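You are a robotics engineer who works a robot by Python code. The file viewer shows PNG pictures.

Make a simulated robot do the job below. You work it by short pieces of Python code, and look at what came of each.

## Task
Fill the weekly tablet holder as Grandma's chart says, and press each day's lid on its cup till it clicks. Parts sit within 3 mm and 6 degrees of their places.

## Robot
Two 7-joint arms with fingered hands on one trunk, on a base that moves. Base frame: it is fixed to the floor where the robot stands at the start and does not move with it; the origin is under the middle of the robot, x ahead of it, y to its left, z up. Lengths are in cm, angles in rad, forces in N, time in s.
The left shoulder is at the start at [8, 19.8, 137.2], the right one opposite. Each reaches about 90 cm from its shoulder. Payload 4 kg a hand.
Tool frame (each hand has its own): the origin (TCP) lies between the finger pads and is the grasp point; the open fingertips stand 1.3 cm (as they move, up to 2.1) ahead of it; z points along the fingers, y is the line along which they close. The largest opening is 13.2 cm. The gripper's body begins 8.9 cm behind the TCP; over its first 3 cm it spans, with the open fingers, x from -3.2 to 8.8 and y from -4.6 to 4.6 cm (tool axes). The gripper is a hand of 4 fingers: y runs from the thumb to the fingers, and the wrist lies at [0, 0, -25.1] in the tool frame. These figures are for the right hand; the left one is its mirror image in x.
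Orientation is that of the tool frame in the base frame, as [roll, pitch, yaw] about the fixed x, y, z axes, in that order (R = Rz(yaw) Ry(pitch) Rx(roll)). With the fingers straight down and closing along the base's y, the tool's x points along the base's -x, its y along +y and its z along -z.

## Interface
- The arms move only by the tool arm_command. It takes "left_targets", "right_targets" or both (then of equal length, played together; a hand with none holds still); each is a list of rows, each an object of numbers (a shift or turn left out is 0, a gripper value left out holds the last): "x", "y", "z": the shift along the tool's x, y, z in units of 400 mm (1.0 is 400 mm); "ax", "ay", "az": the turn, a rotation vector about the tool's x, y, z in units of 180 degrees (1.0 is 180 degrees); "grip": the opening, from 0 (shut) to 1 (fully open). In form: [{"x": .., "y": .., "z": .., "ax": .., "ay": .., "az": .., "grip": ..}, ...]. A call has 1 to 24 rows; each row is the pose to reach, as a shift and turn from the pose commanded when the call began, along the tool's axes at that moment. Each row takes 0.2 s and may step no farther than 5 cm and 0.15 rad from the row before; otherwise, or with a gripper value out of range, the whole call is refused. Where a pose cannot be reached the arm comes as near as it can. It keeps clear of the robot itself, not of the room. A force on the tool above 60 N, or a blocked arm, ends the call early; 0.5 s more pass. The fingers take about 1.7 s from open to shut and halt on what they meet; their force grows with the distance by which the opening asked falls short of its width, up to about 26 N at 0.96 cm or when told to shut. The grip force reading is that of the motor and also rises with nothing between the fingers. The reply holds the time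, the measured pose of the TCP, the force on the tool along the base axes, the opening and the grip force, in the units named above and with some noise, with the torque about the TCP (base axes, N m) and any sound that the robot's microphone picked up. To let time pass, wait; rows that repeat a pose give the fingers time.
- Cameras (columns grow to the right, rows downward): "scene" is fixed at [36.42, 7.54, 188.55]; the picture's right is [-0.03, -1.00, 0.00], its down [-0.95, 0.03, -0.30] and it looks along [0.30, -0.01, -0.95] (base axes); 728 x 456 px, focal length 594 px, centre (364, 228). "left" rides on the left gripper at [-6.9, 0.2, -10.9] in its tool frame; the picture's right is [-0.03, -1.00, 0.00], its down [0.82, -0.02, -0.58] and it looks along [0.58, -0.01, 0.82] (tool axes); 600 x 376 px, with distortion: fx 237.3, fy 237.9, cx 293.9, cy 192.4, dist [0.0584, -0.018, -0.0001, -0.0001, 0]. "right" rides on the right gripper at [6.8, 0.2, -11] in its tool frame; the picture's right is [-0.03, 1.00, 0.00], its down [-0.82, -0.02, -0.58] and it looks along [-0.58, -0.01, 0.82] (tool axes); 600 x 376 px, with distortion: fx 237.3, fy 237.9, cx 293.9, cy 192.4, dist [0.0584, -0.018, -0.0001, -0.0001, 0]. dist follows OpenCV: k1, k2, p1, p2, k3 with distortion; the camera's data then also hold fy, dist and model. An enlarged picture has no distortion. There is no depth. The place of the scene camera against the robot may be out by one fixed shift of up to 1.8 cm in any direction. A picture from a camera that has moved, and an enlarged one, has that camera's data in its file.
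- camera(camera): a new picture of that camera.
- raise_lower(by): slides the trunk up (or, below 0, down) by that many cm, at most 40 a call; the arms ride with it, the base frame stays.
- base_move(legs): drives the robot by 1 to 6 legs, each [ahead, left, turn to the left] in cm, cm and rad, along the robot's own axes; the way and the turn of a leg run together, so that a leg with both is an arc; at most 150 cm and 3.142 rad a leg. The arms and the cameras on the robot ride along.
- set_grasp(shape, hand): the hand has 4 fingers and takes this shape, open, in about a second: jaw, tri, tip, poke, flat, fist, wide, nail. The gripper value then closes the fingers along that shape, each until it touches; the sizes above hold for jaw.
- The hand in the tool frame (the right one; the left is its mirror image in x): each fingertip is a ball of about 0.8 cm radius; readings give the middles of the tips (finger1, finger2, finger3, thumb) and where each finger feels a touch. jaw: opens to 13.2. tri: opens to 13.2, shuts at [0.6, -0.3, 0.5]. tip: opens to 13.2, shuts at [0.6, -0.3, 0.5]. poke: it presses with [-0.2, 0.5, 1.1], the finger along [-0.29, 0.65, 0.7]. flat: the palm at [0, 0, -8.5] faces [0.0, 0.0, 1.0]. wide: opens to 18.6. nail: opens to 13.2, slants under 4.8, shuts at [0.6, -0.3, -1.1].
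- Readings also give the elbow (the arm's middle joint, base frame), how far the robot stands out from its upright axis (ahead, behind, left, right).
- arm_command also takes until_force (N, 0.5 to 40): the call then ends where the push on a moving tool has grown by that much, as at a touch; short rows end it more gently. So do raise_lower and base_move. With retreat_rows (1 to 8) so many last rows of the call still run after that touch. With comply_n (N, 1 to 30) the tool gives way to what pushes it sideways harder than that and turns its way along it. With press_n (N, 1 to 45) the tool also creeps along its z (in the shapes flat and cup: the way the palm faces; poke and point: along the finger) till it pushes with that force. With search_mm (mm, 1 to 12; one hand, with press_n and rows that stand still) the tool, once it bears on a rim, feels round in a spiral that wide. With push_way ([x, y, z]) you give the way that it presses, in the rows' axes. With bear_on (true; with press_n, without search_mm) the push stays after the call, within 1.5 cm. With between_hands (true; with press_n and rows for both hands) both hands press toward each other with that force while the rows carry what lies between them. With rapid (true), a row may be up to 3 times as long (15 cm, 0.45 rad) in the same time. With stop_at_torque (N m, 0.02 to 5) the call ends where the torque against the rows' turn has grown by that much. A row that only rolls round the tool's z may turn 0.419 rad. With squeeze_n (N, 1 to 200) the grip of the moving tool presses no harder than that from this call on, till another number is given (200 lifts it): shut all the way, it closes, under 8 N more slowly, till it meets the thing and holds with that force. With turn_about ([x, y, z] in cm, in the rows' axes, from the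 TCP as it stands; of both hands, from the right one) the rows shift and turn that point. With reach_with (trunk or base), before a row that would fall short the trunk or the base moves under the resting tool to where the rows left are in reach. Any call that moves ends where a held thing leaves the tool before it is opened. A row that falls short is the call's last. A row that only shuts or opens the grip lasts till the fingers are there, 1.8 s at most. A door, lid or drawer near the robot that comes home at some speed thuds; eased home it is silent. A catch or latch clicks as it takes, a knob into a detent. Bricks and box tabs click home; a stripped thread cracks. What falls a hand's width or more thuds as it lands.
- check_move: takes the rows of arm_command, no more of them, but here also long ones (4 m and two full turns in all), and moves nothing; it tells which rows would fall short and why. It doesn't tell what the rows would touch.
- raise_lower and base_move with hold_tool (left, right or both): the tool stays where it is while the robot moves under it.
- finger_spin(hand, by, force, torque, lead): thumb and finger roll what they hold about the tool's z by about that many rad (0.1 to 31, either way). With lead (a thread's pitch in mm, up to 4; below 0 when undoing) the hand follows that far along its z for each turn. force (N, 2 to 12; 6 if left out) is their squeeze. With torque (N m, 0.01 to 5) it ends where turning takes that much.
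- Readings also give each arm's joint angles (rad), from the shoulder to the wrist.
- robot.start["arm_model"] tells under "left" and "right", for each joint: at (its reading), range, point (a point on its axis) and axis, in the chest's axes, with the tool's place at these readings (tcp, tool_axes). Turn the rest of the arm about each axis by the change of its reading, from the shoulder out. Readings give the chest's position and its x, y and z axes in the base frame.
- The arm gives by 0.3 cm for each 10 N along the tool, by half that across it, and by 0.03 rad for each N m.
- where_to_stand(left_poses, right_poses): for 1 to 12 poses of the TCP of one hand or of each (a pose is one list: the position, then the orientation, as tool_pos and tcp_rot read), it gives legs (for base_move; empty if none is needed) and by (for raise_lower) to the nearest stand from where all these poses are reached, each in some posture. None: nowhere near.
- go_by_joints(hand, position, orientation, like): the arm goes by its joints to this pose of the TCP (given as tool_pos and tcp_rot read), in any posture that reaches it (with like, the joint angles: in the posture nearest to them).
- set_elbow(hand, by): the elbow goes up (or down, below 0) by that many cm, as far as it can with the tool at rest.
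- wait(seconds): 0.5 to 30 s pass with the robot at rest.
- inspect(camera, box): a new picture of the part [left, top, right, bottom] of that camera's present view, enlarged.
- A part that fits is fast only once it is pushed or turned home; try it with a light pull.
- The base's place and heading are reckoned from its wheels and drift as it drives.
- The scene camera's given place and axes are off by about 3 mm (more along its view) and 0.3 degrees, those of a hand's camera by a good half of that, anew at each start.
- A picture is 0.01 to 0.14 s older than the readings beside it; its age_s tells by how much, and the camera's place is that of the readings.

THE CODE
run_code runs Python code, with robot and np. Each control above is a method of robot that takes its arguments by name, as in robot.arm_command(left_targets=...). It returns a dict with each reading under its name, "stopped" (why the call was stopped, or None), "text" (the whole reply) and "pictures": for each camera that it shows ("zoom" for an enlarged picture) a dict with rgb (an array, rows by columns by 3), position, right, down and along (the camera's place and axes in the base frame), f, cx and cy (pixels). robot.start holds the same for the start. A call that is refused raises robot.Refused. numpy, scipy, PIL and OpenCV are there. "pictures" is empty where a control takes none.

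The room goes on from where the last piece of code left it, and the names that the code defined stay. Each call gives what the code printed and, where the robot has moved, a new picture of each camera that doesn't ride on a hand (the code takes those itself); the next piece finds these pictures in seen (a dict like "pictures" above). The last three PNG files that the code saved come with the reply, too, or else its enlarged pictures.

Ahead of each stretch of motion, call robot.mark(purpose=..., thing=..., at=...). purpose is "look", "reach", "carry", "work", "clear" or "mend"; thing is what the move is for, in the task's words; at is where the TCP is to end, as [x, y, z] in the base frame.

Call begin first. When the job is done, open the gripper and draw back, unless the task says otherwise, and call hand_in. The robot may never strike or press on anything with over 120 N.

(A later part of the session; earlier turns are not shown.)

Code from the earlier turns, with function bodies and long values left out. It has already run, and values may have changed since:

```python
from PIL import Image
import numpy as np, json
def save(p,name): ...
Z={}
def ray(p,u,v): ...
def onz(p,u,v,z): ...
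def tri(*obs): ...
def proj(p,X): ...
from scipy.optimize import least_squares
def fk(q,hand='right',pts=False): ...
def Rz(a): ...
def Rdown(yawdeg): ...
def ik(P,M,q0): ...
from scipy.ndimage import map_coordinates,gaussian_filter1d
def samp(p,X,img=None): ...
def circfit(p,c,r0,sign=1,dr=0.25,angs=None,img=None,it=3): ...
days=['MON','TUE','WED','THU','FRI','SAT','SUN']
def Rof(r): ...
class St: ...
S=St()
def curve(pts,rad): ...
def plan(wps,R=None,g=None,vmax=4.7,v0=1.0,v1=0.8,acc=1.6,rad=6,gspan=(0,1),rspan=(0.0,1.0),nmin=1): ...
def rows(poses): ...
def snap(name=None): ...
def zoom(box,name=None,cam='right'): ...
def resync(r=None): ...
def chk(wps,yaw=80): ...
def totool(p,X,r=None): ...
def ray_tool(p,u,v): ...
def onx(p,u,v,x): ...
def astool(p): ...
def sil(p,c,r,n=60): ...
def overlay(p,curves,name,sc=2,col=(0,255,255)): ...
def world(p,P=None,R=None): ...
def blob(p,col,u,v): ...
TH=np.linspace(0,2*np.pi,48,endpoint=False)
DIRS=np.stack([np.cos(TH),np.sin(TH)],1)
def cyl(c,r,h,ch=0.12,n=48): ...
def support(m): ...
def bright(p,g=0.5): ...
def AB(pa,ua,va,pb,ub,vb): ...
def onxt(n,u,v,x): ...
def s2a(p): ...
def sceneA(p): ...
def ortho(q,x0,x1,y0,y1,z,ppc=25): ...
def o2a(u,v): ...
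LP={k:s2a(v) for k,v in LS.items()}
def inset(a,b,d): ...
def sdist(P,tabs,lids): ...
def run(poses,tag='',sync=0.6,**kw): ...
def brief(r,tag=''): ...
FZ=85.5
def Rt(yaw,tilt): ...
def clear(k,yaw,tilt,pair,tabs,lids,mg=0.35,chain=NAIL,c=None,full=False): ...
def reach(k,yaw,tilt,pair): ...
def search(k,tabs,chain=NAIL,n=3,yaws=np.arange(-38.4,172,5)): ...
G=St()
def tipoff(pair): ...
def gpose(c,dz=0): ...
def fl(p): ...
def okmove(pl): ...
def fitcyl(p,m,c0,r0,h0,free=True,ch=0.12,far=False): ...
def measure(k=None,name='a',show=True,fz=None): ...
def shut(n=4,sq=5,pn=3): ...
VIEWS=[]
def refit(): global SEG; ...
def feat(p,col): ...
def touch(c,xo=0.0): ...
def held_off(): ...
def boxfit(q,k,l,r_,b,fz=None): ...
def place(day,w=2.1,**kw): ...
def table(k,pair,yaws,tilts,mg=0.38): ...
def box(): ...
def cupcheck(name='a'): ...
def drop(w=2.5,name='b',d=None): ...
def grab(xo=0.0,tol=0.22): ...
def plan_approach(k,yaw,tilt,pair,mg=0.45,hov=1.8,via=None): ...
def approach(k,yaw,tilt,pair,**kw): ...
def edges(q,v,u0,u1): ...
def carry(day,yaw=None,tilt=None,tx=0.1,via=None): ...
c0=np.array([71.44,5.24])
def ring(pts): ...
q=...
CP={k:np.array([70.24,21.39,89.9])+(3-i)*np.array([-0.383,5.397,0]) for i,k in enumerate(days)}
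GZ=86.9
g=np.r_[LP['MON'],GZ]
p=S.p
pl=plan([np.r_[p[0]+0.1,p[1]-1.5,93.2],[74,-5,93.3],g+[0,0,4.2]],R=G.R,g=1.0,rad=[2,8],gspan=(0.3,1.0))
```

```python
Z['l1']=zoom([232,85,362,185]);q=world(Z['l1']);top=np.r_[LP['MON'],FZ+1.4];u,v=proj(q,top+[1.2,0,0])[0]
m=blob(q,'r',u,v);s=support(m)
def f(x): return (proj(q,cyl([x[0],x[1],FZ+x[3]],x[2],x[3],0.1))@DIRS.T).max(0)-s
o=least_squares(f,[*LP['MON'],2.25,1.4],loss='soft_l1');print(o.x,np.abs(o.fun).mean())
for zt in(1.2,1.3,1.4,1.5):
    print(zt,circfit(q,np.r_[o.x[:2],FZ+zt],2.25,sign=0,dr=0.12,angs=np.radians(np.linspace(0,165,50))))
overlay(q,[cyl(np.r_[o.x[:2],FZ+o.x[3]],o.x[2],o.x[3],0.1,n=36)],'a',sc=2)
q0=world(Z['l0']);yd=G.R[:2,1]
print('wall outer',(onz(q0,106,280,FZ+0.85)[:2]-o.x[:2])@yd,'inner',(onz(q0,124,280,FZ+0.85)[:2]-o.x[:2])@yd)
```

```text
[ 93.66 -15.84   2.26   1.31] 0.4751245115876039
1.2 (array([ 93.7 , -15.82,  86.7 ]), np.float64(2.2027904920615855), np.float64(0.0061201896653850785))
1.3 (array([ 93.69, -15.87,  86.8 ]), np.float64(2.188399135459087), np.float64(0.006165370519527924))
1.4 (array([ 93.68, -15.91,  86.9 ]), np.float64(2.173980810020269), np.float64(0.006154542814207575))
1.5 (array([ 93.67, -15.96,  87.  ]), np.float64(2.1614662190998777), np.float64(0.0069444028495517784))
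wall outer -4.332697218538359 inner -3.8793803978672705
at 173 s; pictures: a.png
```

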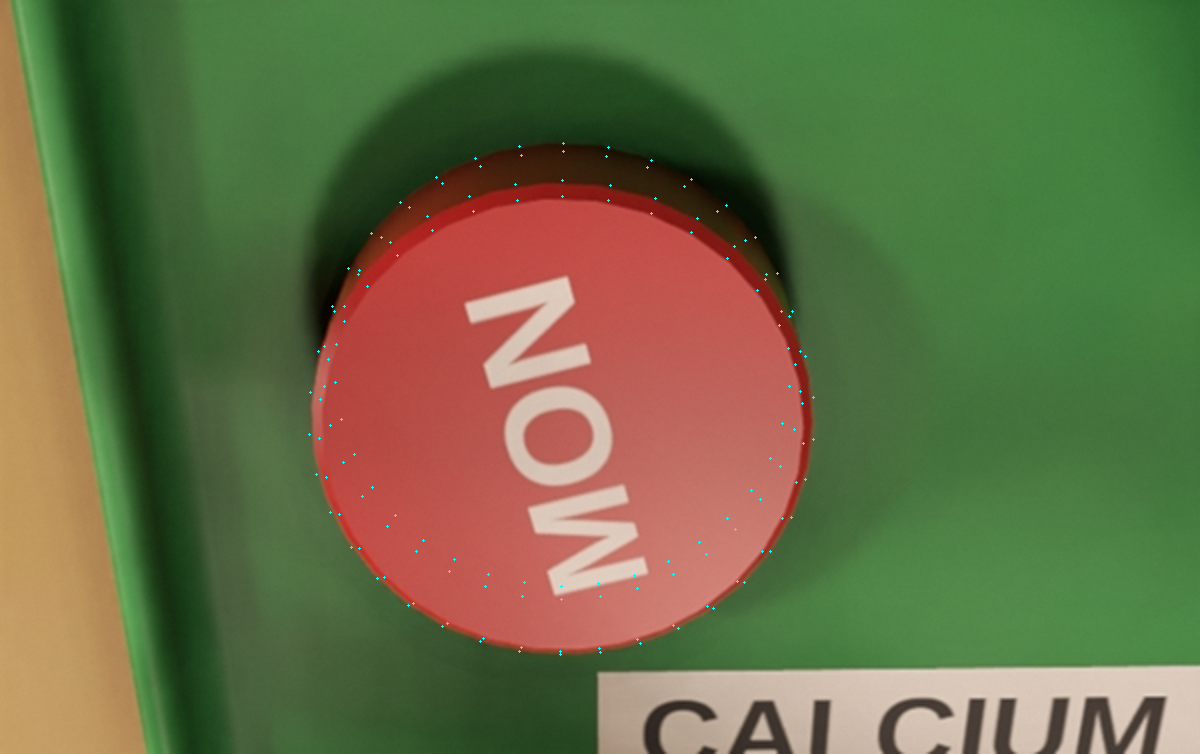

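```python
LR,LH=2.25,1.28
c=np.array([93.66,-15.84]);g=np.r_[c+0.08*yd,GZ];p=S.p.copy()
pl=[(np.r_[p[:2]+(g[:2]-p[:2])*(i+1)/6,p[2]-(p[2]-89.6)*(i+1)/6],G.R,1+(4.2/13.2-1)*(i+1)/6) for i in range(6)]+[(np.r_[g[:2],z],G.R,4.2/13.2) for z in(89.1,88.7)]
r=run(pl,'sink',sync=1.0);print(r['right_fingertips'])
z=zoom([190,85,410,245],'a');save(snap(),'b.png')
```

```text
sink t 174.7 pos [93.68, -15.77, 88.91] err [0.1  0.06 0.21] rot [ 2. -2.  1.] F [-1.0, -0.8, 0.6] w 4.45 ff 0.0 stop None
[[1.78, 2.83, 0.54], [-1.76, 2.76, 0.49], [-1.77, -2.87, 0.5], [1.73, -3.37, 0.48]]
at 175 s; pictures: scene, a.png, b.png
```

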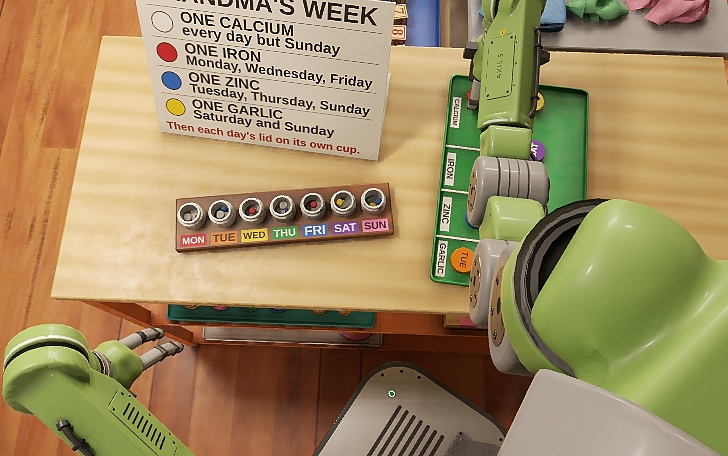

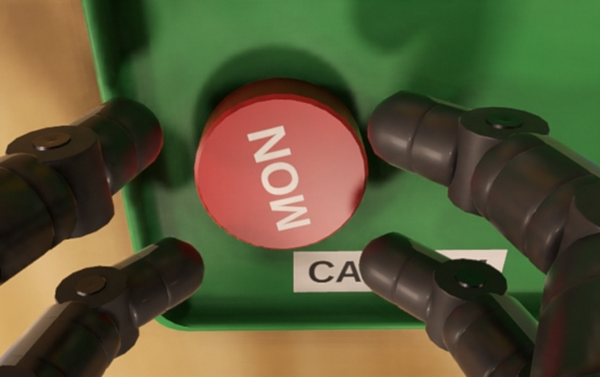

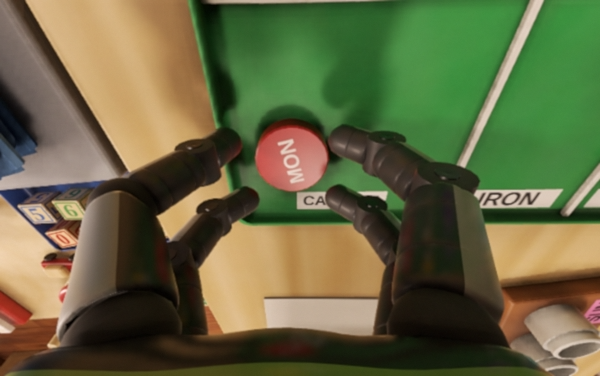

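```python
z=zoom([190,85,410,245]);q=astool(z)
overlay(q,[sil(q,np.array(c_),0.8,30) for c_ in[(1.8,2.9,0.5),(-1.8,2.9,0.5),(-1.8,-2.9,0.5),(1.8,-2.9,0.5)]],'a',sc=2)
q=world(z);u,v=proj(q,np.r_[c+[1.2,0],FZ+LH])[0];m=blob(q,'r',u,v);print(fitcyl(q,m,np.r_[c,FZ+LH],LR,LH,free=False,ch=0.1),S.p)
```

```text
(array([ 93.71, -15.65]), np.float64(1.8423887019847953)) [ 93.68 -15.77  88.91]
at 175 s; pictures: a.png
```

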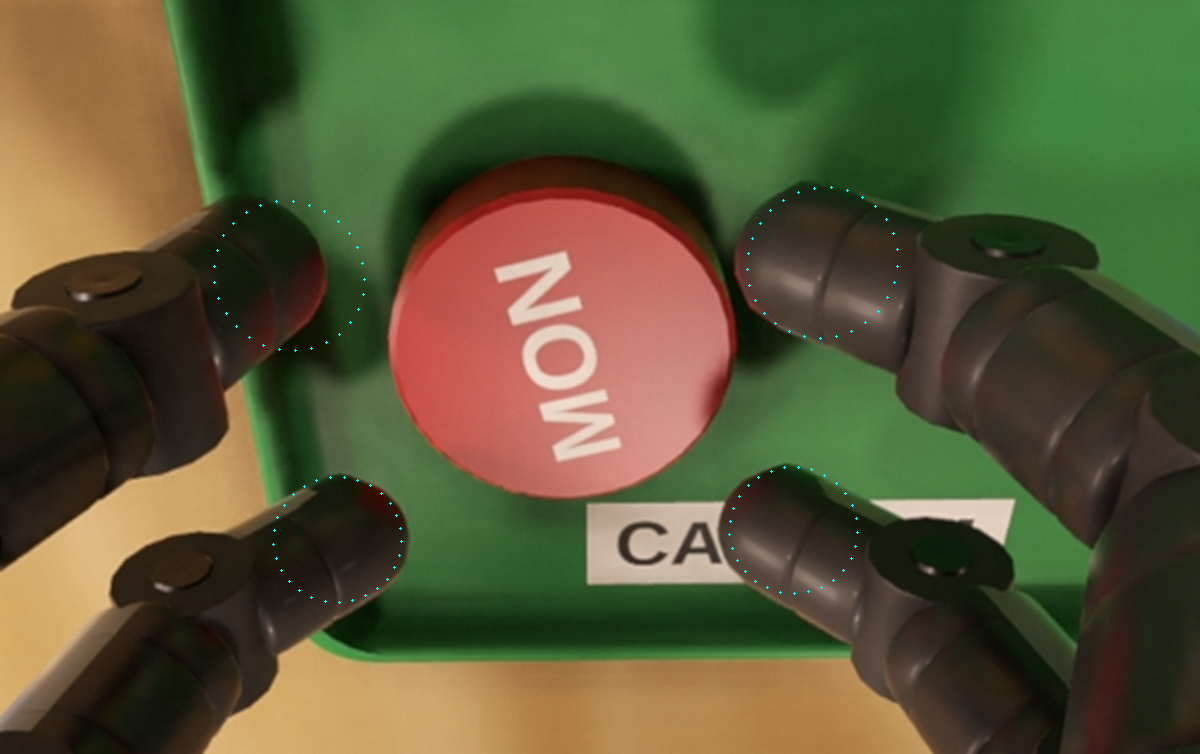

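```python
LCOL={'MON':'r','TUE':'r','WED':'y','SAT':'b','FRI':'b','SUN':'r','THU':'g'}
def lidfit(q,m,c0,z0,r=LR,h=LH):
    s=support(m)
    def f(x): return (proj(q,cyl([x[0],x[1],x[2]],r,h,0.1))@DIRS.T).max(0)-s
    o=least_squares(f,[c0[0],c0[1],z0],loss='soft_l1');return o.x,np.abs(o.fun).mean()
x,e=lidfit(q,m,c,FZ+LH);print(x,e,'in tool',(x-S.p)@S.R)
q1=world(Z['l1'],np.array([93.68,-15.67,90.9]),S.R);u,v=proj(q1,np.r_[c+[1.2,0],FZ+LH])[0];print(lidfit(q1,blob(q1,'r',u,v),c,FZ+LH))
```

```text
[ 93.67 -15.77  87.08] 0.49138776694140973 in tool [0.   0.01 1.83]
(array([ 93.64, -15.88,  86.89]), np.float64(0.48940781127627214))
at 175 s; pictures: none, as the robot has not moved
```

```python
p=S.p.copy()
r=run([(p-[0,0,dz],G.R,4.1/13.2) for dz in(0.3,0.8,1.3,1.65,1.8)],'down',until_force=3,sync=1.0);print(r['right_fingertips'])
if not r['stopped'] or r['right_tool_pos'][2]<87.2:
    r=run([(S.p.copy(),G.R,0.0)],'shut',squeeze_n=14,sync=0.5);print(r['right_fingertips'])
z=zoom([190,85,410,245],'a')
```

```text
down t 176.0 pos [93.46, -15.68, 87.03] err [-0.22  0.09 -0.08] rot [ 2. -2.  1.] F [0.6, -0.1, -0.2] w 4.1 ff 0.0 stop None
    ['right_touch: [[2.04, 2.8, 1.53], -, -, -]']
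[[1.75, 2.85, 0.52], [-1.84, 2.9, 0.56], [-1.77, -2.87, 0.5], [1.77, -2.79, 0.49]]
shut t 176.6 pos [93.43, -15.65, 87.03] err [-0.03  0.03  0.  ] rot [-2. -0. -1.] F [0.7, 0.2, 1.2] w 2.98 ff 0.1 stop None
    ['right_touch: [[1.53, 2.02, 0.91], [-1.4, 1.71, 0.55], [-1.82, -1.98, 0.9], [1.42, -1.74, 0.5]]']
[[1.85, 2.26, 0.58], [-1.9, 2.33, 0.49], [-1.88, -2.29, 0.52], [1.68, -2.2, 0.52]]
at 177 s; pictures: scene, a.png
```

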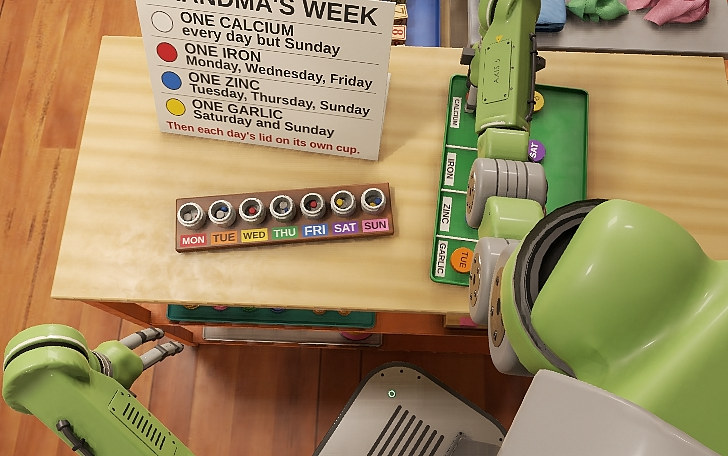

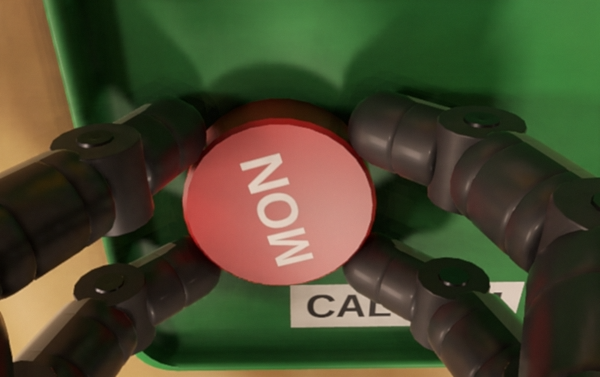

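```python
def lidcarry(day,yaw=None,via=None,hov=1.3):
    G.day=day;R=G.R if yaw is None else Rdown(yaw);p=S.p.copy();t=CP[day]+[0,0,1.53+hov]
    robot.mark(purpose='carry',thing='%s lid to its cup'%day,at=fl(CP[day]+[0,0,0.7]))
    via=[np.r_[p[:2],92.0],np.array([72.5,-3.5,94.2])] if via is None else via
    wps=via+[t+[0,0,1.6],t]
    pre=[(p+[0,0,dz],S.R.copy(),None) for dz in(0.15,0.7)]
    S.p=p+[0,0,0.7];pl=pre+plan(wps,R=R,rad=[2.6]+[9]*(len(wps)-3)+[1.5],v0=1.4,v1=0.4,acc=1.4,rspan=(0.08,0.9));S.p=p
    S.bad=True;G.R=R
    if okmove(pl): r=run(pl,'carry',sync=1.0);print('   ',len(pl),'rows',r['right_fingertips'])
lidcarry('MON')
Z['m1']=zoom([190,0,410,245],'a');Z['m2']=zoom([215,75,375,235],'b');save(snap(),'c.png')
```

```text
carry t 181.8 pos [69.24, 37.58, 92.76] err [ 0.15 -0.    0.03] rot [-2. -0. -1.] F [0.0, 0.7, 0.1] w 2.58 ff 14.1 stop None
    ['right_touch: [[1.45, 1.76, 0.57], [-1.51, 1.54, 0.49], [-1.58, -1.6, 0.56], [1.63, -1.63, 0.53]]']
    20 rows [[1.83, 2.04, 0.49], [-1.76, 1.9, 0.41], [-1.87, -1.92, 0.42], [1.92, -1.9, 0.41]]
at 182 s; pictures: scene, a.png, b.png, c.png
```

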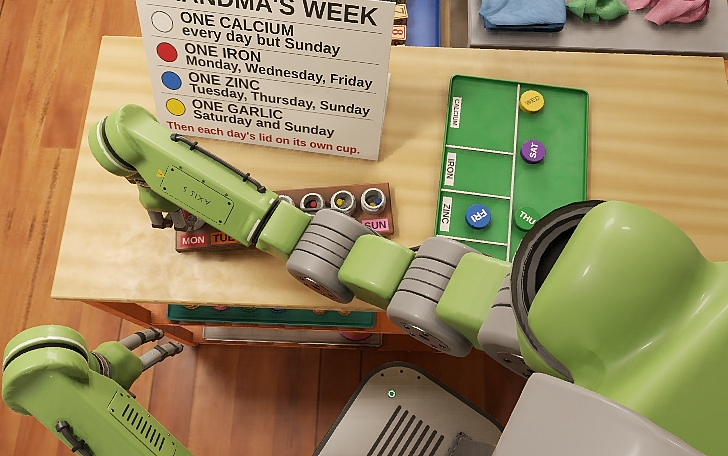

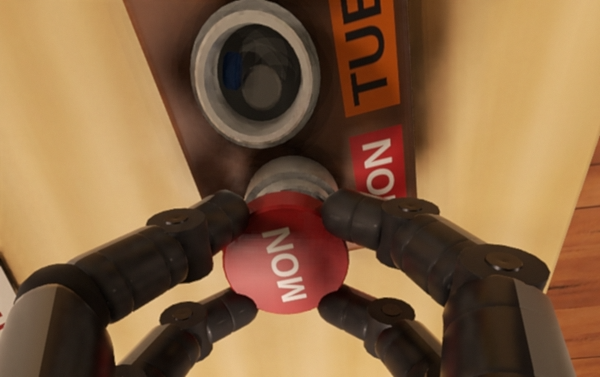

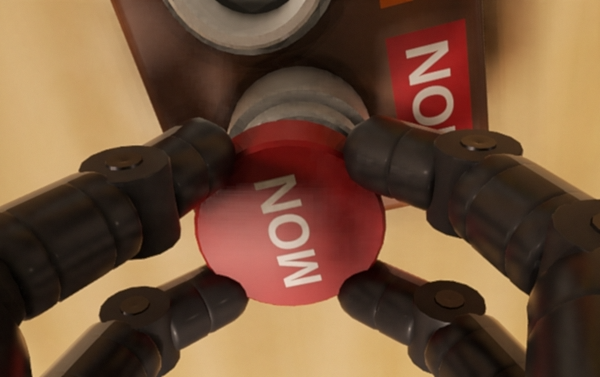

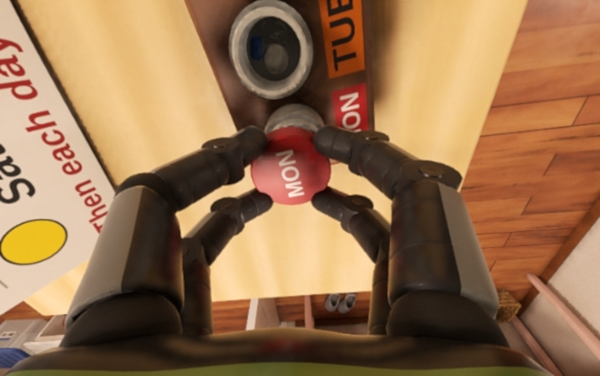

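```python
def tw(p): return world(p,np.zeros(3),Rdown(0))   # frame: TCP at the origin, z up, x=-tool x
def lid_in_hand(z,col,name=None):
    q=tw(z);u,v=proj(q,[0,-1.5,-0.3])[0];m=blob(q,col,u,v);s=support(m)
    ang=np.degrees(TH);w=np.array([1.0 if min(abs((a-b+180)%360-180) for b in(0,90,180,270))<=16 else 0.0 for a in ang])
    def f(x): return w*((proj(q,cyl(x,LR,LH,0.1))@DIRS.T).max(0)-s)
    o=least_squares(f,[0,0,-0.3],loss='soft_l1')
    if name: overlay(q,[cyl(o.x,LR,LH,0.1,n=36)],name,sc=2)
    return o.x,np.abs(o.fun).sum()/w.sum()
print(lid_in_hand(Z['m2'],'r','a'))
Z['m3']=zoom([205,0,345,110]);q=world(Z['m3'])
for zc in(89.7,89.9,90.1): print(circfit(q,np.r_[CP['TUE'][:2],zc],1.6,sign=1,dr=0.25,angs=np.radians(np.linspace(-60,230,70))),CP['TUE'])
Image.fromarray(bright(Z['m3'],0.7)).save('b.png')
```

```text
(array([-4.09,  0.27,  7.62]), np.float64(23.60974715168785))
(array([69.43, 32.1 , 89.7 ]), np.float64(1.6238197300348183), np.float64(0.00847144070470629)) [69.47 32.18 89.9 ]
(array([69.41, 32.08, 89.9 ]), np.float64(1.5998860702162054), np.float64(0.009786878517168418)) [69.47 32.18 89.9 ]
(array([69.39, 32.06, 90.1 ]), np.float64(1.5770017345767047), np.float64(0.009489881935130229)) [69.47 32.18 89.9 ]
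at 182 s; pictures: a.png, b.png
```

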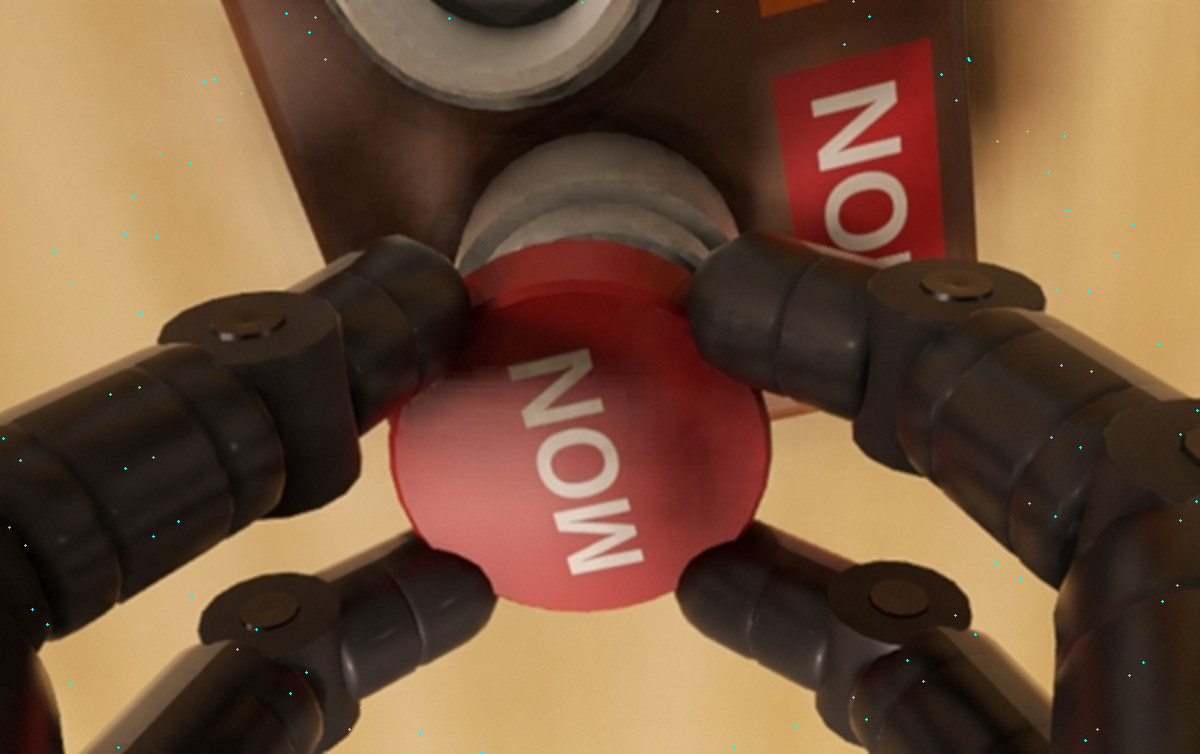

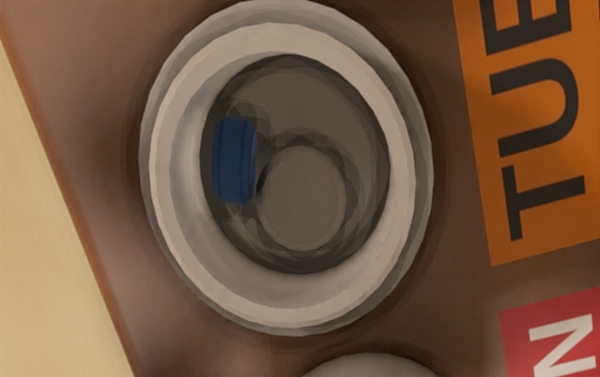

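```python
def cyl2(c,r,h,n=72):
    t=np.linspace(0,2*np.pi,n,endpoint=False);d=np.stack([np.cos(t),np.sin(t),0*t],1);c=np.array(c,float)
    return np.vstack([c+d*rr+[0,0,-dz] for rr,dz in[(r-0.1,0),(r,0.1),(r,h)]])
def ext(q,x,h=LH):
    uv=proj(q,cyl2(x,LR,h));i=[uv[:,0].argmin(),uv[:,0].argmax(),uv[:,1].argmin(),uv[:,1].argmax()];return uv[i]
def lid_in_hand(z,x0=(0,0,-0.4),name=None,w=9):
    q=tw(z);im=np.asarray(q['rgb'],float);L=np.log(im+12);L=L-0.7*L.mean(-1,keepdims=True);x=np.array(x0,float);h=LH
    for it in range(3):
        E=ext(q,x,h);obs=[]
        for j,(u,v) in enumerate(E):
            t=np.arange(-w,w+0.01,0.25);s=np.arange(-4,5)
            U,V=(u+t[:,None]+0*s,v+s+0*t[:,None]) if j<2 else(u+s+0*t[:,None],v+t[:,None]+0*s)
            pr=np.stack([map_coordinates(L[...,c],[V-0.5,U-0.5],order=1,mode='nearest').mean(1) for c in range(3)],1)
            g=np.linalg.norm(gaussian_filter1d(pr,3,axis=0,order=1),axis=1);obs.append((u if j<2 else v)+t[g.argmax()])
        def f(y):
            e=ext(q,y[:3],y[3]);return np.r_[np.array([e[0,0],e[1,0],e[2,1],e[3,1]])-obs,(y[3]-LH)*10]
        o=least_squares(f,np.r_[x,h]);x,h=o.x[:3],o.x[3];w=5
    if name: overlay(q,[cyl2(x,LR,h,36)],name,sc=2)
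    return x,h,np.array(obs),o.fun
print(lid_in_hand(Z['m2']))
x,h,_,_=lid_in_hand(Z['m2'])
lidw=S.p+S.R@Rdown(0).T@x;cup=np.array([69.41,32.08,89.9])+[-0.383,5.397,0]
print('lid',lidw,'cup',cup)
q=world(Z['m2'])
def ringp(c,r,z,n=60):
    t=np.linspace(0,2*np.pi,n,endpoint=False);return np.stack([c[0]+r*np.cos(t),c[1]+r*np.sin(t),0*t+z],1)
overlay(q,[cyl2(lidw,LR,h,36),ringp(cup,2.25,89.1),ringp(cup,1.94,89.15),ringp(cup,2.3,87.25)],'a',sc=2)
```

```text
(array([ 0.03, -0.03, -0.41]), np.float64(1.3162274082619678), array([194.97, 385.35, 119.84, 305.87]), array([-0.24,  0.24,  0.24, -0.27,  0.36]))
lid [69.28 37.61 92.35] cup [69.03 37.48 89.9 ]
at 182 s; pictures: a.png
```

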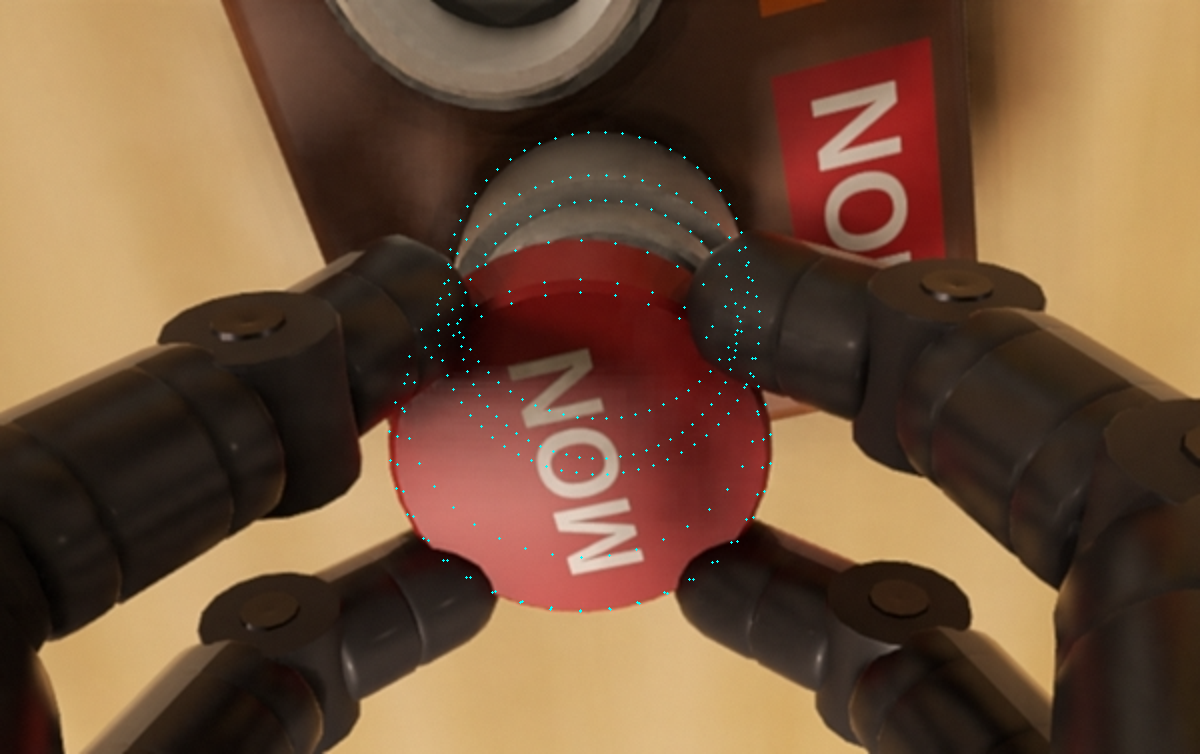

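```python
STEP=np.array([-0.383,5.397,0])
def align(day,name='a'):
    z=zoom([215,75,375,235]);x,h,obs,res=lid_in_hand(z);lidw=S.p+S.R@Rdown(0).T@x
    i=days.index(day);nb=days[i+1];zz=zoom([205,0,365,125]);q=world(zz);best=None
    for dx in(-0.15,0,0.15):
        for dy in(-0.15,0,0.15):
            c,rr,e=circfit(q,CP[nb]+[dx,dy,0],1.6,sign=1,dr=0.15,angs=np.radians(np.linspace(-60,230,70)));sc=e+0.15*abs(rr-1.6)
            if best is None or sc<best[0]: best=(sc,c,rr,e)
    cup=best[1]+STEP;G.d=(cup-lidw)[:2];G.gap=lidw[2]-h-89.9;G.lid=x
    print('lid in hand',x,round(h,2),np.round(res,1),'| next cup',best[1],round(best[2],3),round(best[3],3),'| cup-lid',G.d,'gap',round(G.gap,2))
    overlay(world(z),[cyl2(lidw,LR,h,24),ringp(cup,2.25,89.1,40),ringp(cup,2.3,87.25,40)],name,sc=2)
p=S.p.copy();d=np.r_[cup[:2]-lidw[:2],0]
r=run([(p+d*f-[0,0,dz],G.R,None) for f,dz in((0.7,0.35),(1,0.7),(1,0.9))],'lower',sync=1.0)
align('MON')
```

```text
lower t 182.9 pos [68.91, 37.4, 91.68] err [-0.08 -0.05 -0.18] rot [-2. -0. -1.] F [0.2, -0.2, 0.2] w 2.58 ff 13.5 stop None
    ['right_touch: [[1.46, 1.74, 0.61], [-1.59, 1.54, 0.51], [-1.43, -1.55, 0.52], [1.63, -1.59, 0.51]]']
lid in hand [ 0.02 -0.03 -0.39] 1.31 [-0.2  0.2  0.2 -0.2  0.3] | next cup [69.38 32.09 89.9 ] 1.589 0.003 | cup-lid [0.05 0.07] gap 0.08
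at 183 s; pictures: scene, a.png
```

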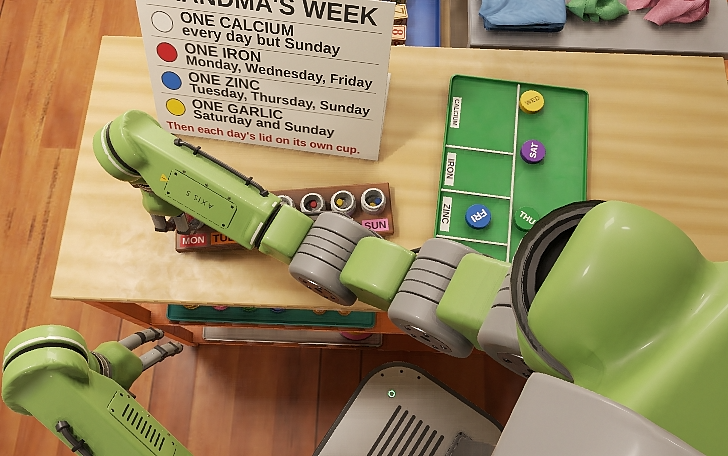

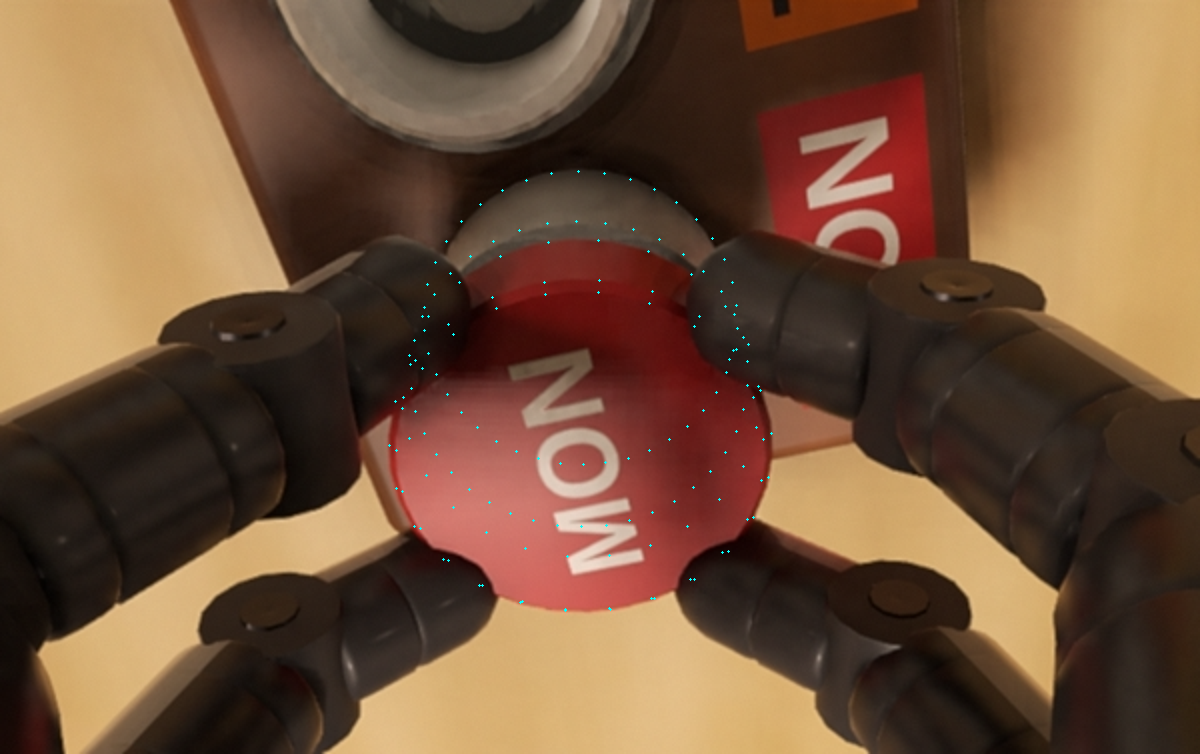

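```python
robot.mark(purpose='work',thing='press the MON lid on its cup',at=fl(S.p-[0,0,1]))
p=S.p+np.r_[G.d,0];z0=S.p[2]
r=run([(p,G.R,None)]*5,'seat',press_n=6);print('sunk',z0-S.p[2],r['right_torque'],r['right_fingertips'])
align('MON')
```

```text
seat t 184.4 pos [69.04, 37.55, 90.76] err [ 0.08  0.08 -0.92] rot [-0. -1. -1.] F [-2.0, -2.7, 8.1] w 2.64 ff 13.6 stop None
    ['right_mean force: [-0.11, -0.44, 2.41]', 'right_touch: [[1.41, 1.69, 0.58], [-1.57, 1.47, 0.49], [-1.51, -1.58, 0.57], [1.53, -1.6, 0.49]]']
sunk 0.9200000000000017 [-0.05, 0.04, 0.04] [[1.83, 2.04, 0.49], [-1.76, 1.9, 0.41], [-1.87, -1.92, 0.42], [1.92, -1.9, 0.41]]
lid in hand [ 0.   -0.03 -0.35] 1.32 [-0.3  0.3  0.3 -0.3  0.4] | next cup [69.45 32.08 89.9 ] 1.591 0.003 | cup-lid [-0.01 -0.07] gap -0.81
at 184 s; pictures: scene, a.png
```

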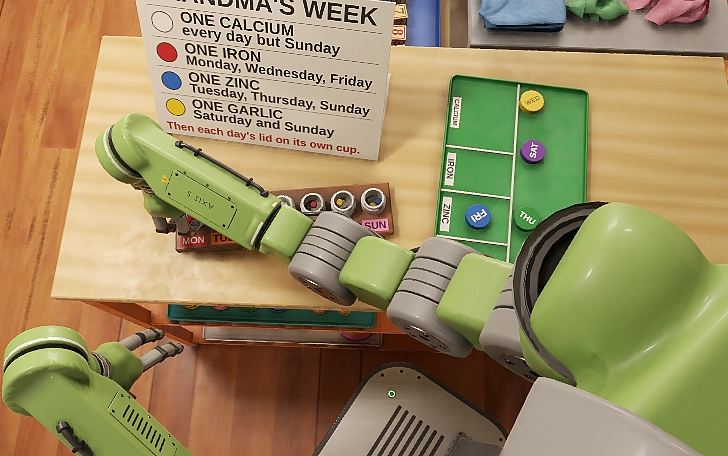

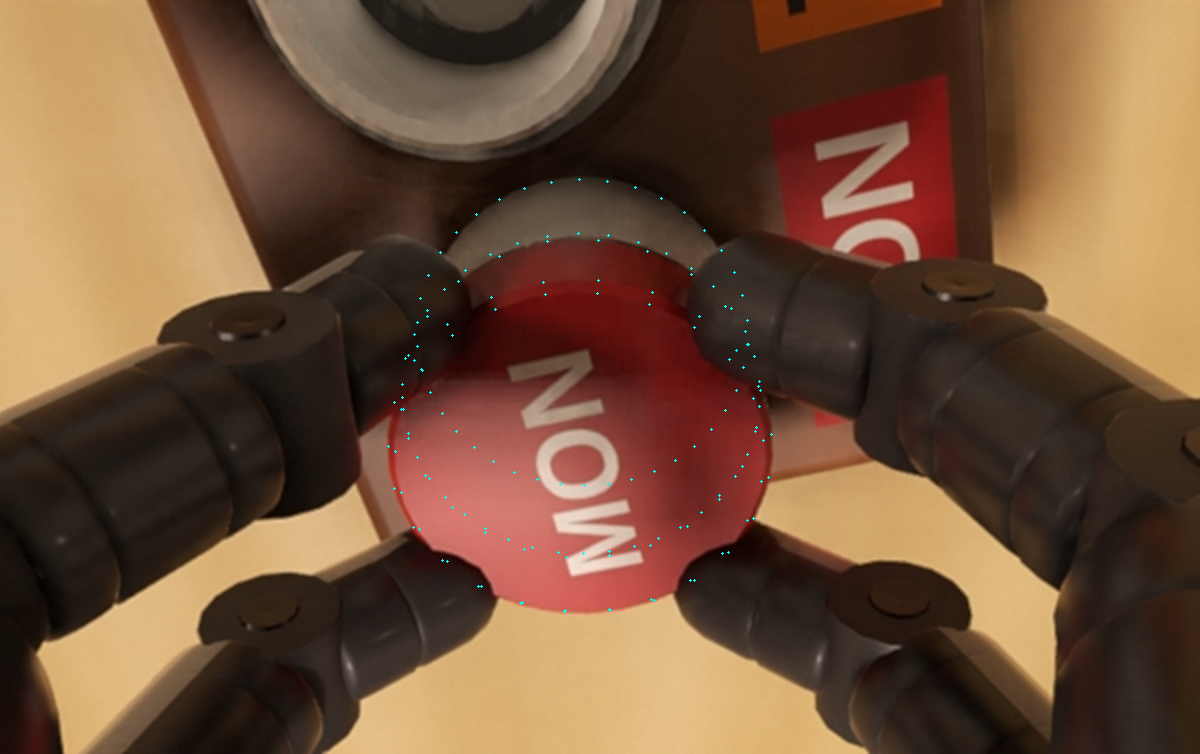

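```python
z0=S.p[2]
r=run([(S.p.copy(),G.R,None)]*5,'press',press_n=20);print('sunk',z0-S.p[2],r['right_torque'],r['right_fingertips'])
print([k for k in r.keys() if not k.startswith(('left_','right_'))])
align('MON')
```

```text
press t 185.8 pos [68.99, 37.63, 90.53] err [-0.05  0.08 -0.23] rot [ 2. -3. -2.] F [-2.5, -4.6, 17.9] w 2.71 ff 13.7 stop None
    ['right_mean force: [-2.34, -4.57, 15.94]', 'right_touch: [[1.65, 1.77, 0.44], [-1.65, 1.43, 0.52], [-1.53, -1.61, 0.59], [1.72, -1.62, 0.51]]', 'heard: snap']
sunk 0.23000000000000398 [-0.04, -0.01, 0.01] [[1.82, 2.05, 0.35], [-1.76, 1.9, 0.41], [-1.87, -1.92, 0.42], [1.92, -1.9, 0.41]]
['stopped', 'text', 'clock', "right joints allow a turn about the tool's z of", 'trunk travel left (down, up)', 'robot x, y, heading', 'stands out', 'chest position', 'chest axes', 'heard', 'pictures']
lid in hand [-0.04 -0.04 -0.21] 1.29 [-0.   0.   0.  -0.   0.1] | next cup [69.42 32.16 89.9 ] 1.594 0.005 | cup-lid [ 0.02 -0.03] gap -0.87
at 186 s; pictures: scene, a.png
```

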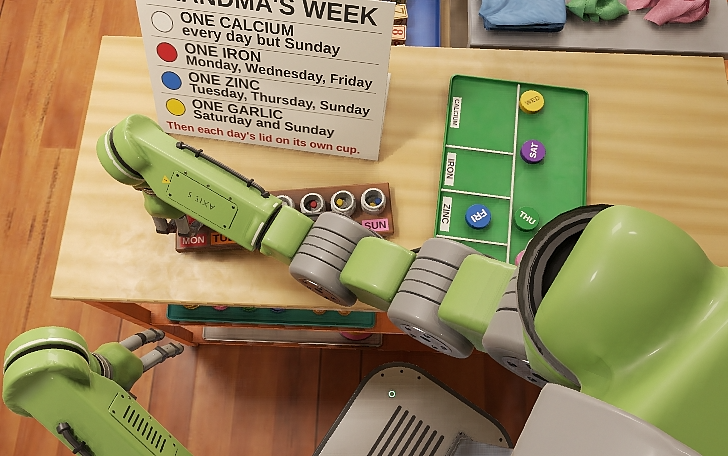

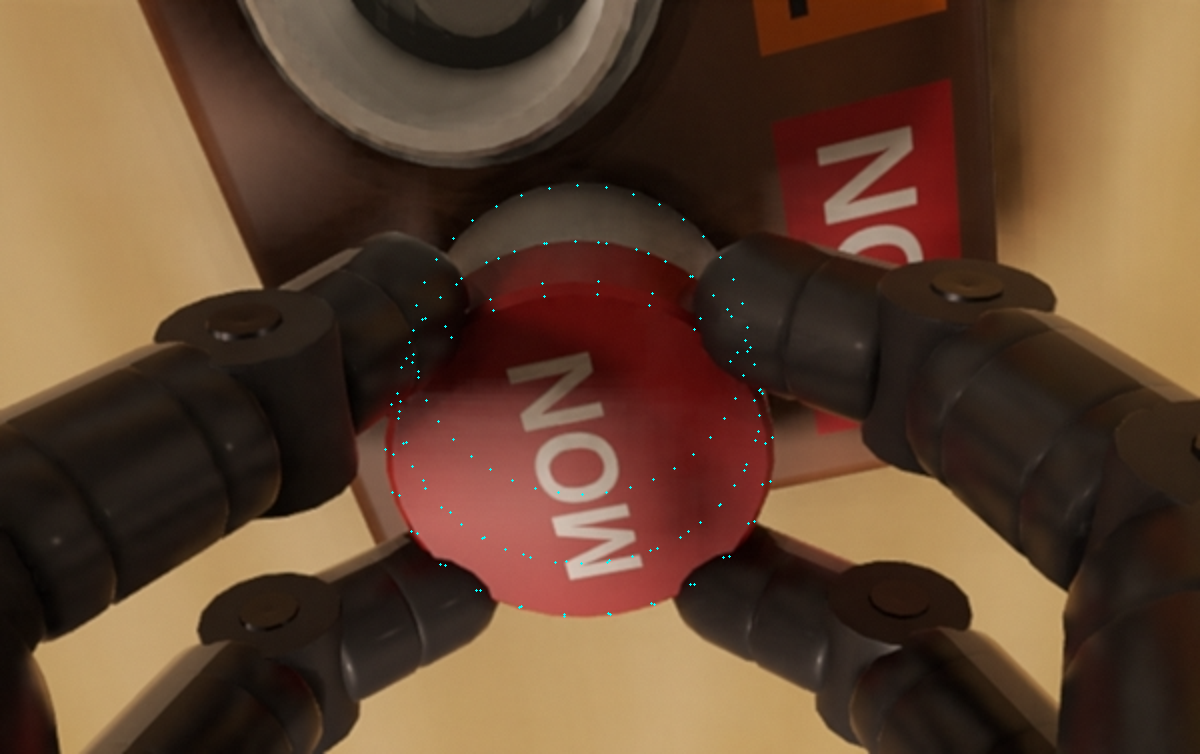

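```python
r=robot.wait(seconds=0.5);print(r['right_tool_pos'],r['right_wrist_force'],r.get('right_mean force'))
```

```text
[68.99, 37.64, 90.52] [-2.9, -5.5, 20.2] [-3.44, -5.42, 19.23]
at 186 s; pictures: scene
```

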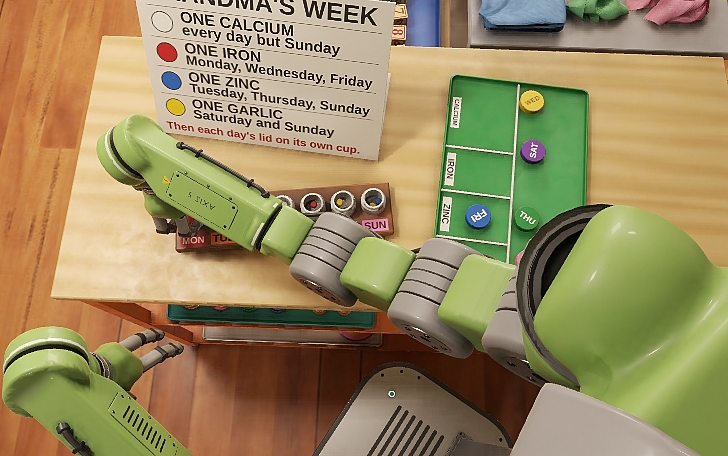

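```python
robot.mark(purpose='work',thing='try the MON lid with a light pull',at=fl(S.p+[0,0,0.2]))
def rise(dz,tag='pull',n=2):
    p=S.p.copy();pl=[(p+[0,0,dz*(i+1)/n],S.R.copy(),None) for i in range(n)]+[(p+[0,0,dz],S.R.copy(),None)]*2
    return run(pl,tag,sync=0)
r=rise(0.6)
```

```text
pull t 187.2 pos [69.11, 37.67, 90.66] err [ 0.12  0.04 -0.47] rot [ 1.  0. -1.] F [-1.8, -1.7, 9.7] w 2.71 ff 14.0 stop None
    ['right_mean force: [-2.97, -2.77, 11.31]', 'right_touch: [[1.49, 1.69, 0.45], [-1.64, 1.48, 0.52], [-1.42, -1.61, 0.6], [1.62, -1.56, 0.5]]']
at 187 s; pictures: scene
```

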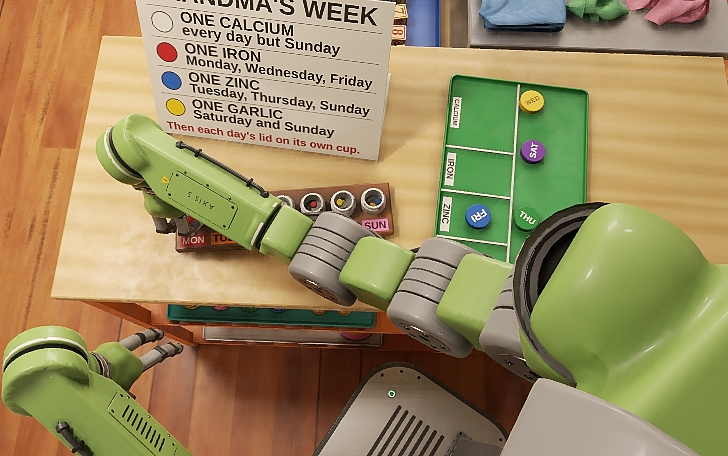

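```python
r=rise(0.75);align('MON')
```

```text
pull t 188.1 pos [69.04, 37.64, 90.73] err [ 0.05  0.01 -1.15] rot [-3.  3. -3.] F [-0.4, -0.3, -0.7] w 2.69 ff 14.5 stop None
    ['right_mean force: [-0.75, -0.81, -0.84]', 'right_touch: [[1.54, 1.7, 0.58], [-1.61, 1.54, 0.48], [-1.53, -1.65, 0.6], [1.57, -1.6, 0.5]]']
lid in hand [-0.01 -0.04 -0.36] 1.29 [-0.1  0.1  0.1 -0.1  0.1] | next cup [69.6  32.31 89.9 ] 1.746 0.007 | cup-lid [0.18 0.09] gap 0.32
at 188 s; pictures: scene, a.png
```

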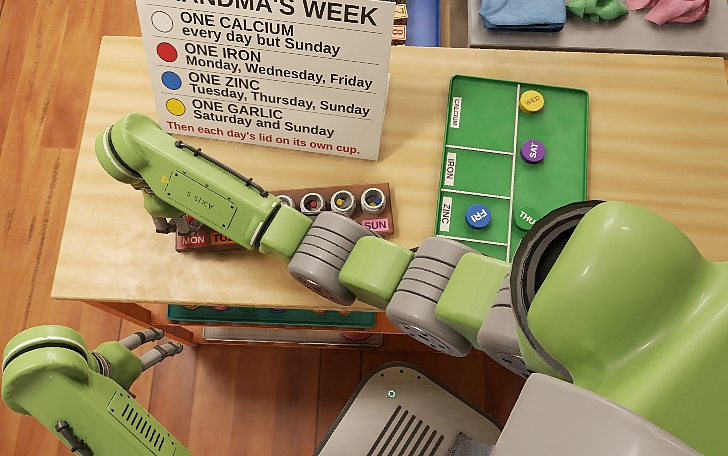

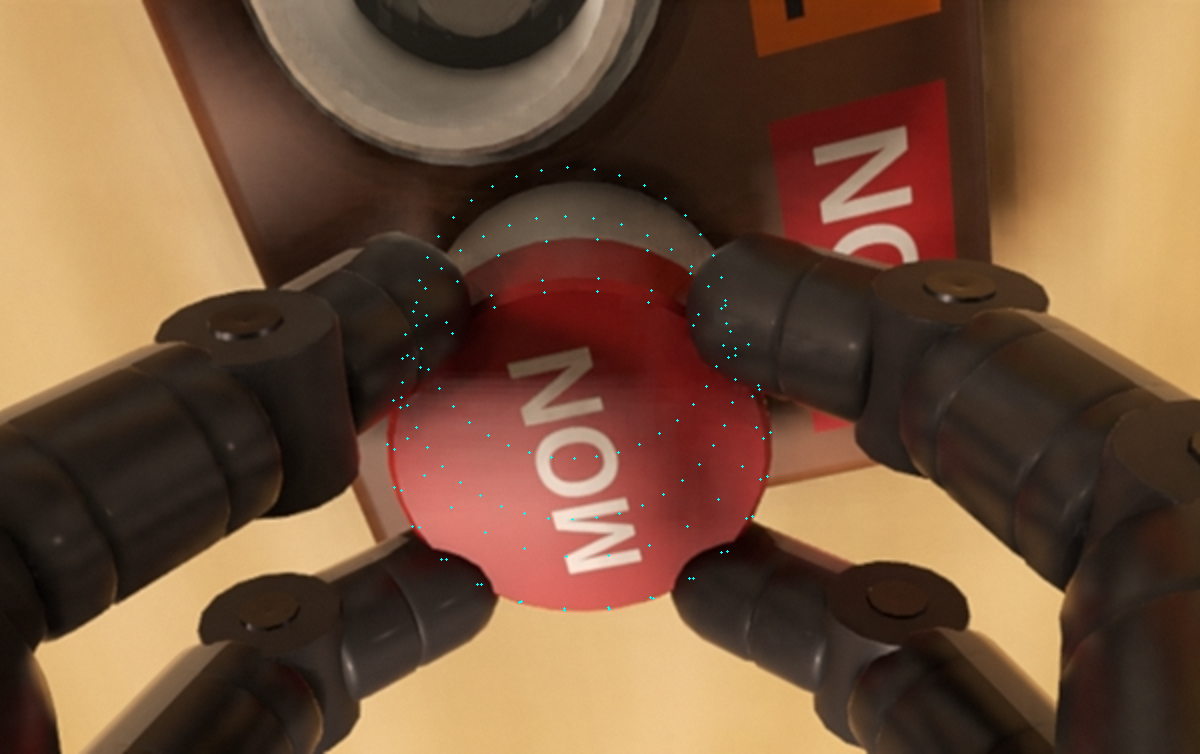

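```python
r=rise(0.17,n=1);zoom([215,75,375,235],'a')
```

```text
pull t 188.8 pos [69.17, 37.5, 90.82] err [ 0.18 -0.13 -1.23] rot [-4. -0. -4.] F [-0.5, 1.2, -3.1] w 2.69 ff 14.4 stop None
    ['right_mean force: [-0.11, 0.93, -3.3]', 'right_touch: [[1.51, 1.64, 0.52], [-1.55, 1.42, 0.55], [-1.5, -1.57, 0.62], [1.6, -1.55, 0.44]]']
at 189 s; pictures: scene, a.png
```

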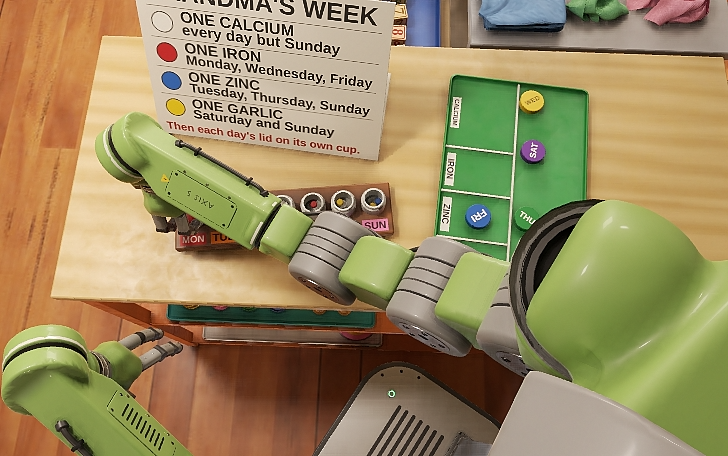

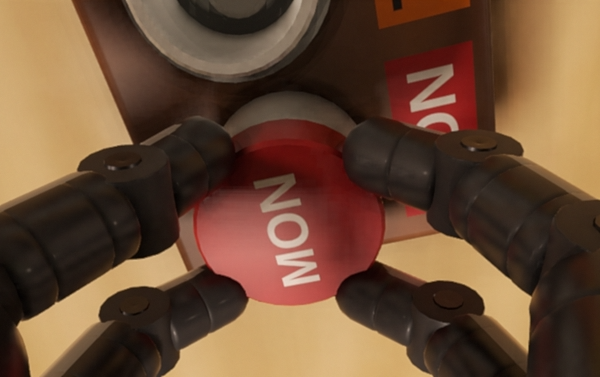

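```python
capped=['MON'];OPEN=4.25/13.2
def lidapproach(day,yaw=82,via=None):
    S.p=np.array(S.last['right_tool_pos'],float)+[0,0,0.15];p=S.p.copy()
    robot.mark(purpose='clear',thing='%s lid'%G.day,at=fl(p+[0,0,2.5]))
    r=run([(p,S.R.copy(),OPEN)],'open',sync=1.0);p=S.p.copy()
    G.day=day;G.R=Rdown(yaw);G.yaw=yaw;g=np.r_[LP[day],87.0];h=g+[0,0,1.85]
    robot.mark(purpose='reach',thing='%s lid'%day,at=fl(g))
    via=[np.array([72.5,-3,93.0])] if via is None else [np.array(v,float) for v in via]
    pl=plan([np.r_[p[:2],93.5]]+via+[h+[0,0,2.4],h],R=G.R,rad=[1.2]+[9]*len(via)+[2.2],v0=0.8,v1=0.5,acc=1.4,rspan=(0.1,0.9))
    S.bad=True
    if okmove(pl): run(pl,'hover',sync=1.0)
def lidmeasure(name='a'):
    z=zoom([215,60,375,220]);x0=Rdown(0)@S.R.T@(np.r_[LP[G.day],FZ+LH]-S.p);best=None
    for dx in(-0.2,0,0.2):
        for dy in(-0.2,0,0.2):
            x,h,obs,res=lid_in_hand(z,x0+[dx,dy,0]);sc=np.abs(res).sum()+3*abs(x[2]-x0[2])
            if best is None or sc<best[0]: best=(sc,x,h,res)
    _,x,h,res=best;overlay(tw(z),[cyl2(x,LR,h,30)],name,sc=2)
    G.x=x;G.c=S.p+S.R@Rdown(0).T@x;print(G.day,'lid in tool',x,'h',round(h,2),np.round(res,1),'world',G.c,'map',LP[G.day])
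lidapproach('TUE',via=[[70.5,-3,92.8]])
if not S.bad: lidmeasure()
```

```text
open t 190.0 pos [69.14, 37.45, 91.1] err [-0.03 -0.05  0.13] rot [-4. -2. -1.] F [-0.2, 0.0, -0.2] w 4.33 ff 0.0 stop None
    ['right_mean force: [-0.14, 0.42, -1.58]']
hover t 194.0 pos [60.64, -10.57, 88.62] err [-0.2   0.2  -0.23] rot [-2. -0. -1.] F [0.3, -0.8, 0.5] w 4.34 ff 0.1 stop None
TUE lid in tool [ 0.1  -0.16 -2.  ] h 1.28 [-0.  0.  0. -0.  0.] world [ 60.82 -10.5   86.62] map [ 60.84 -10.77]
at 194 s; pictures: scene, a.png
```

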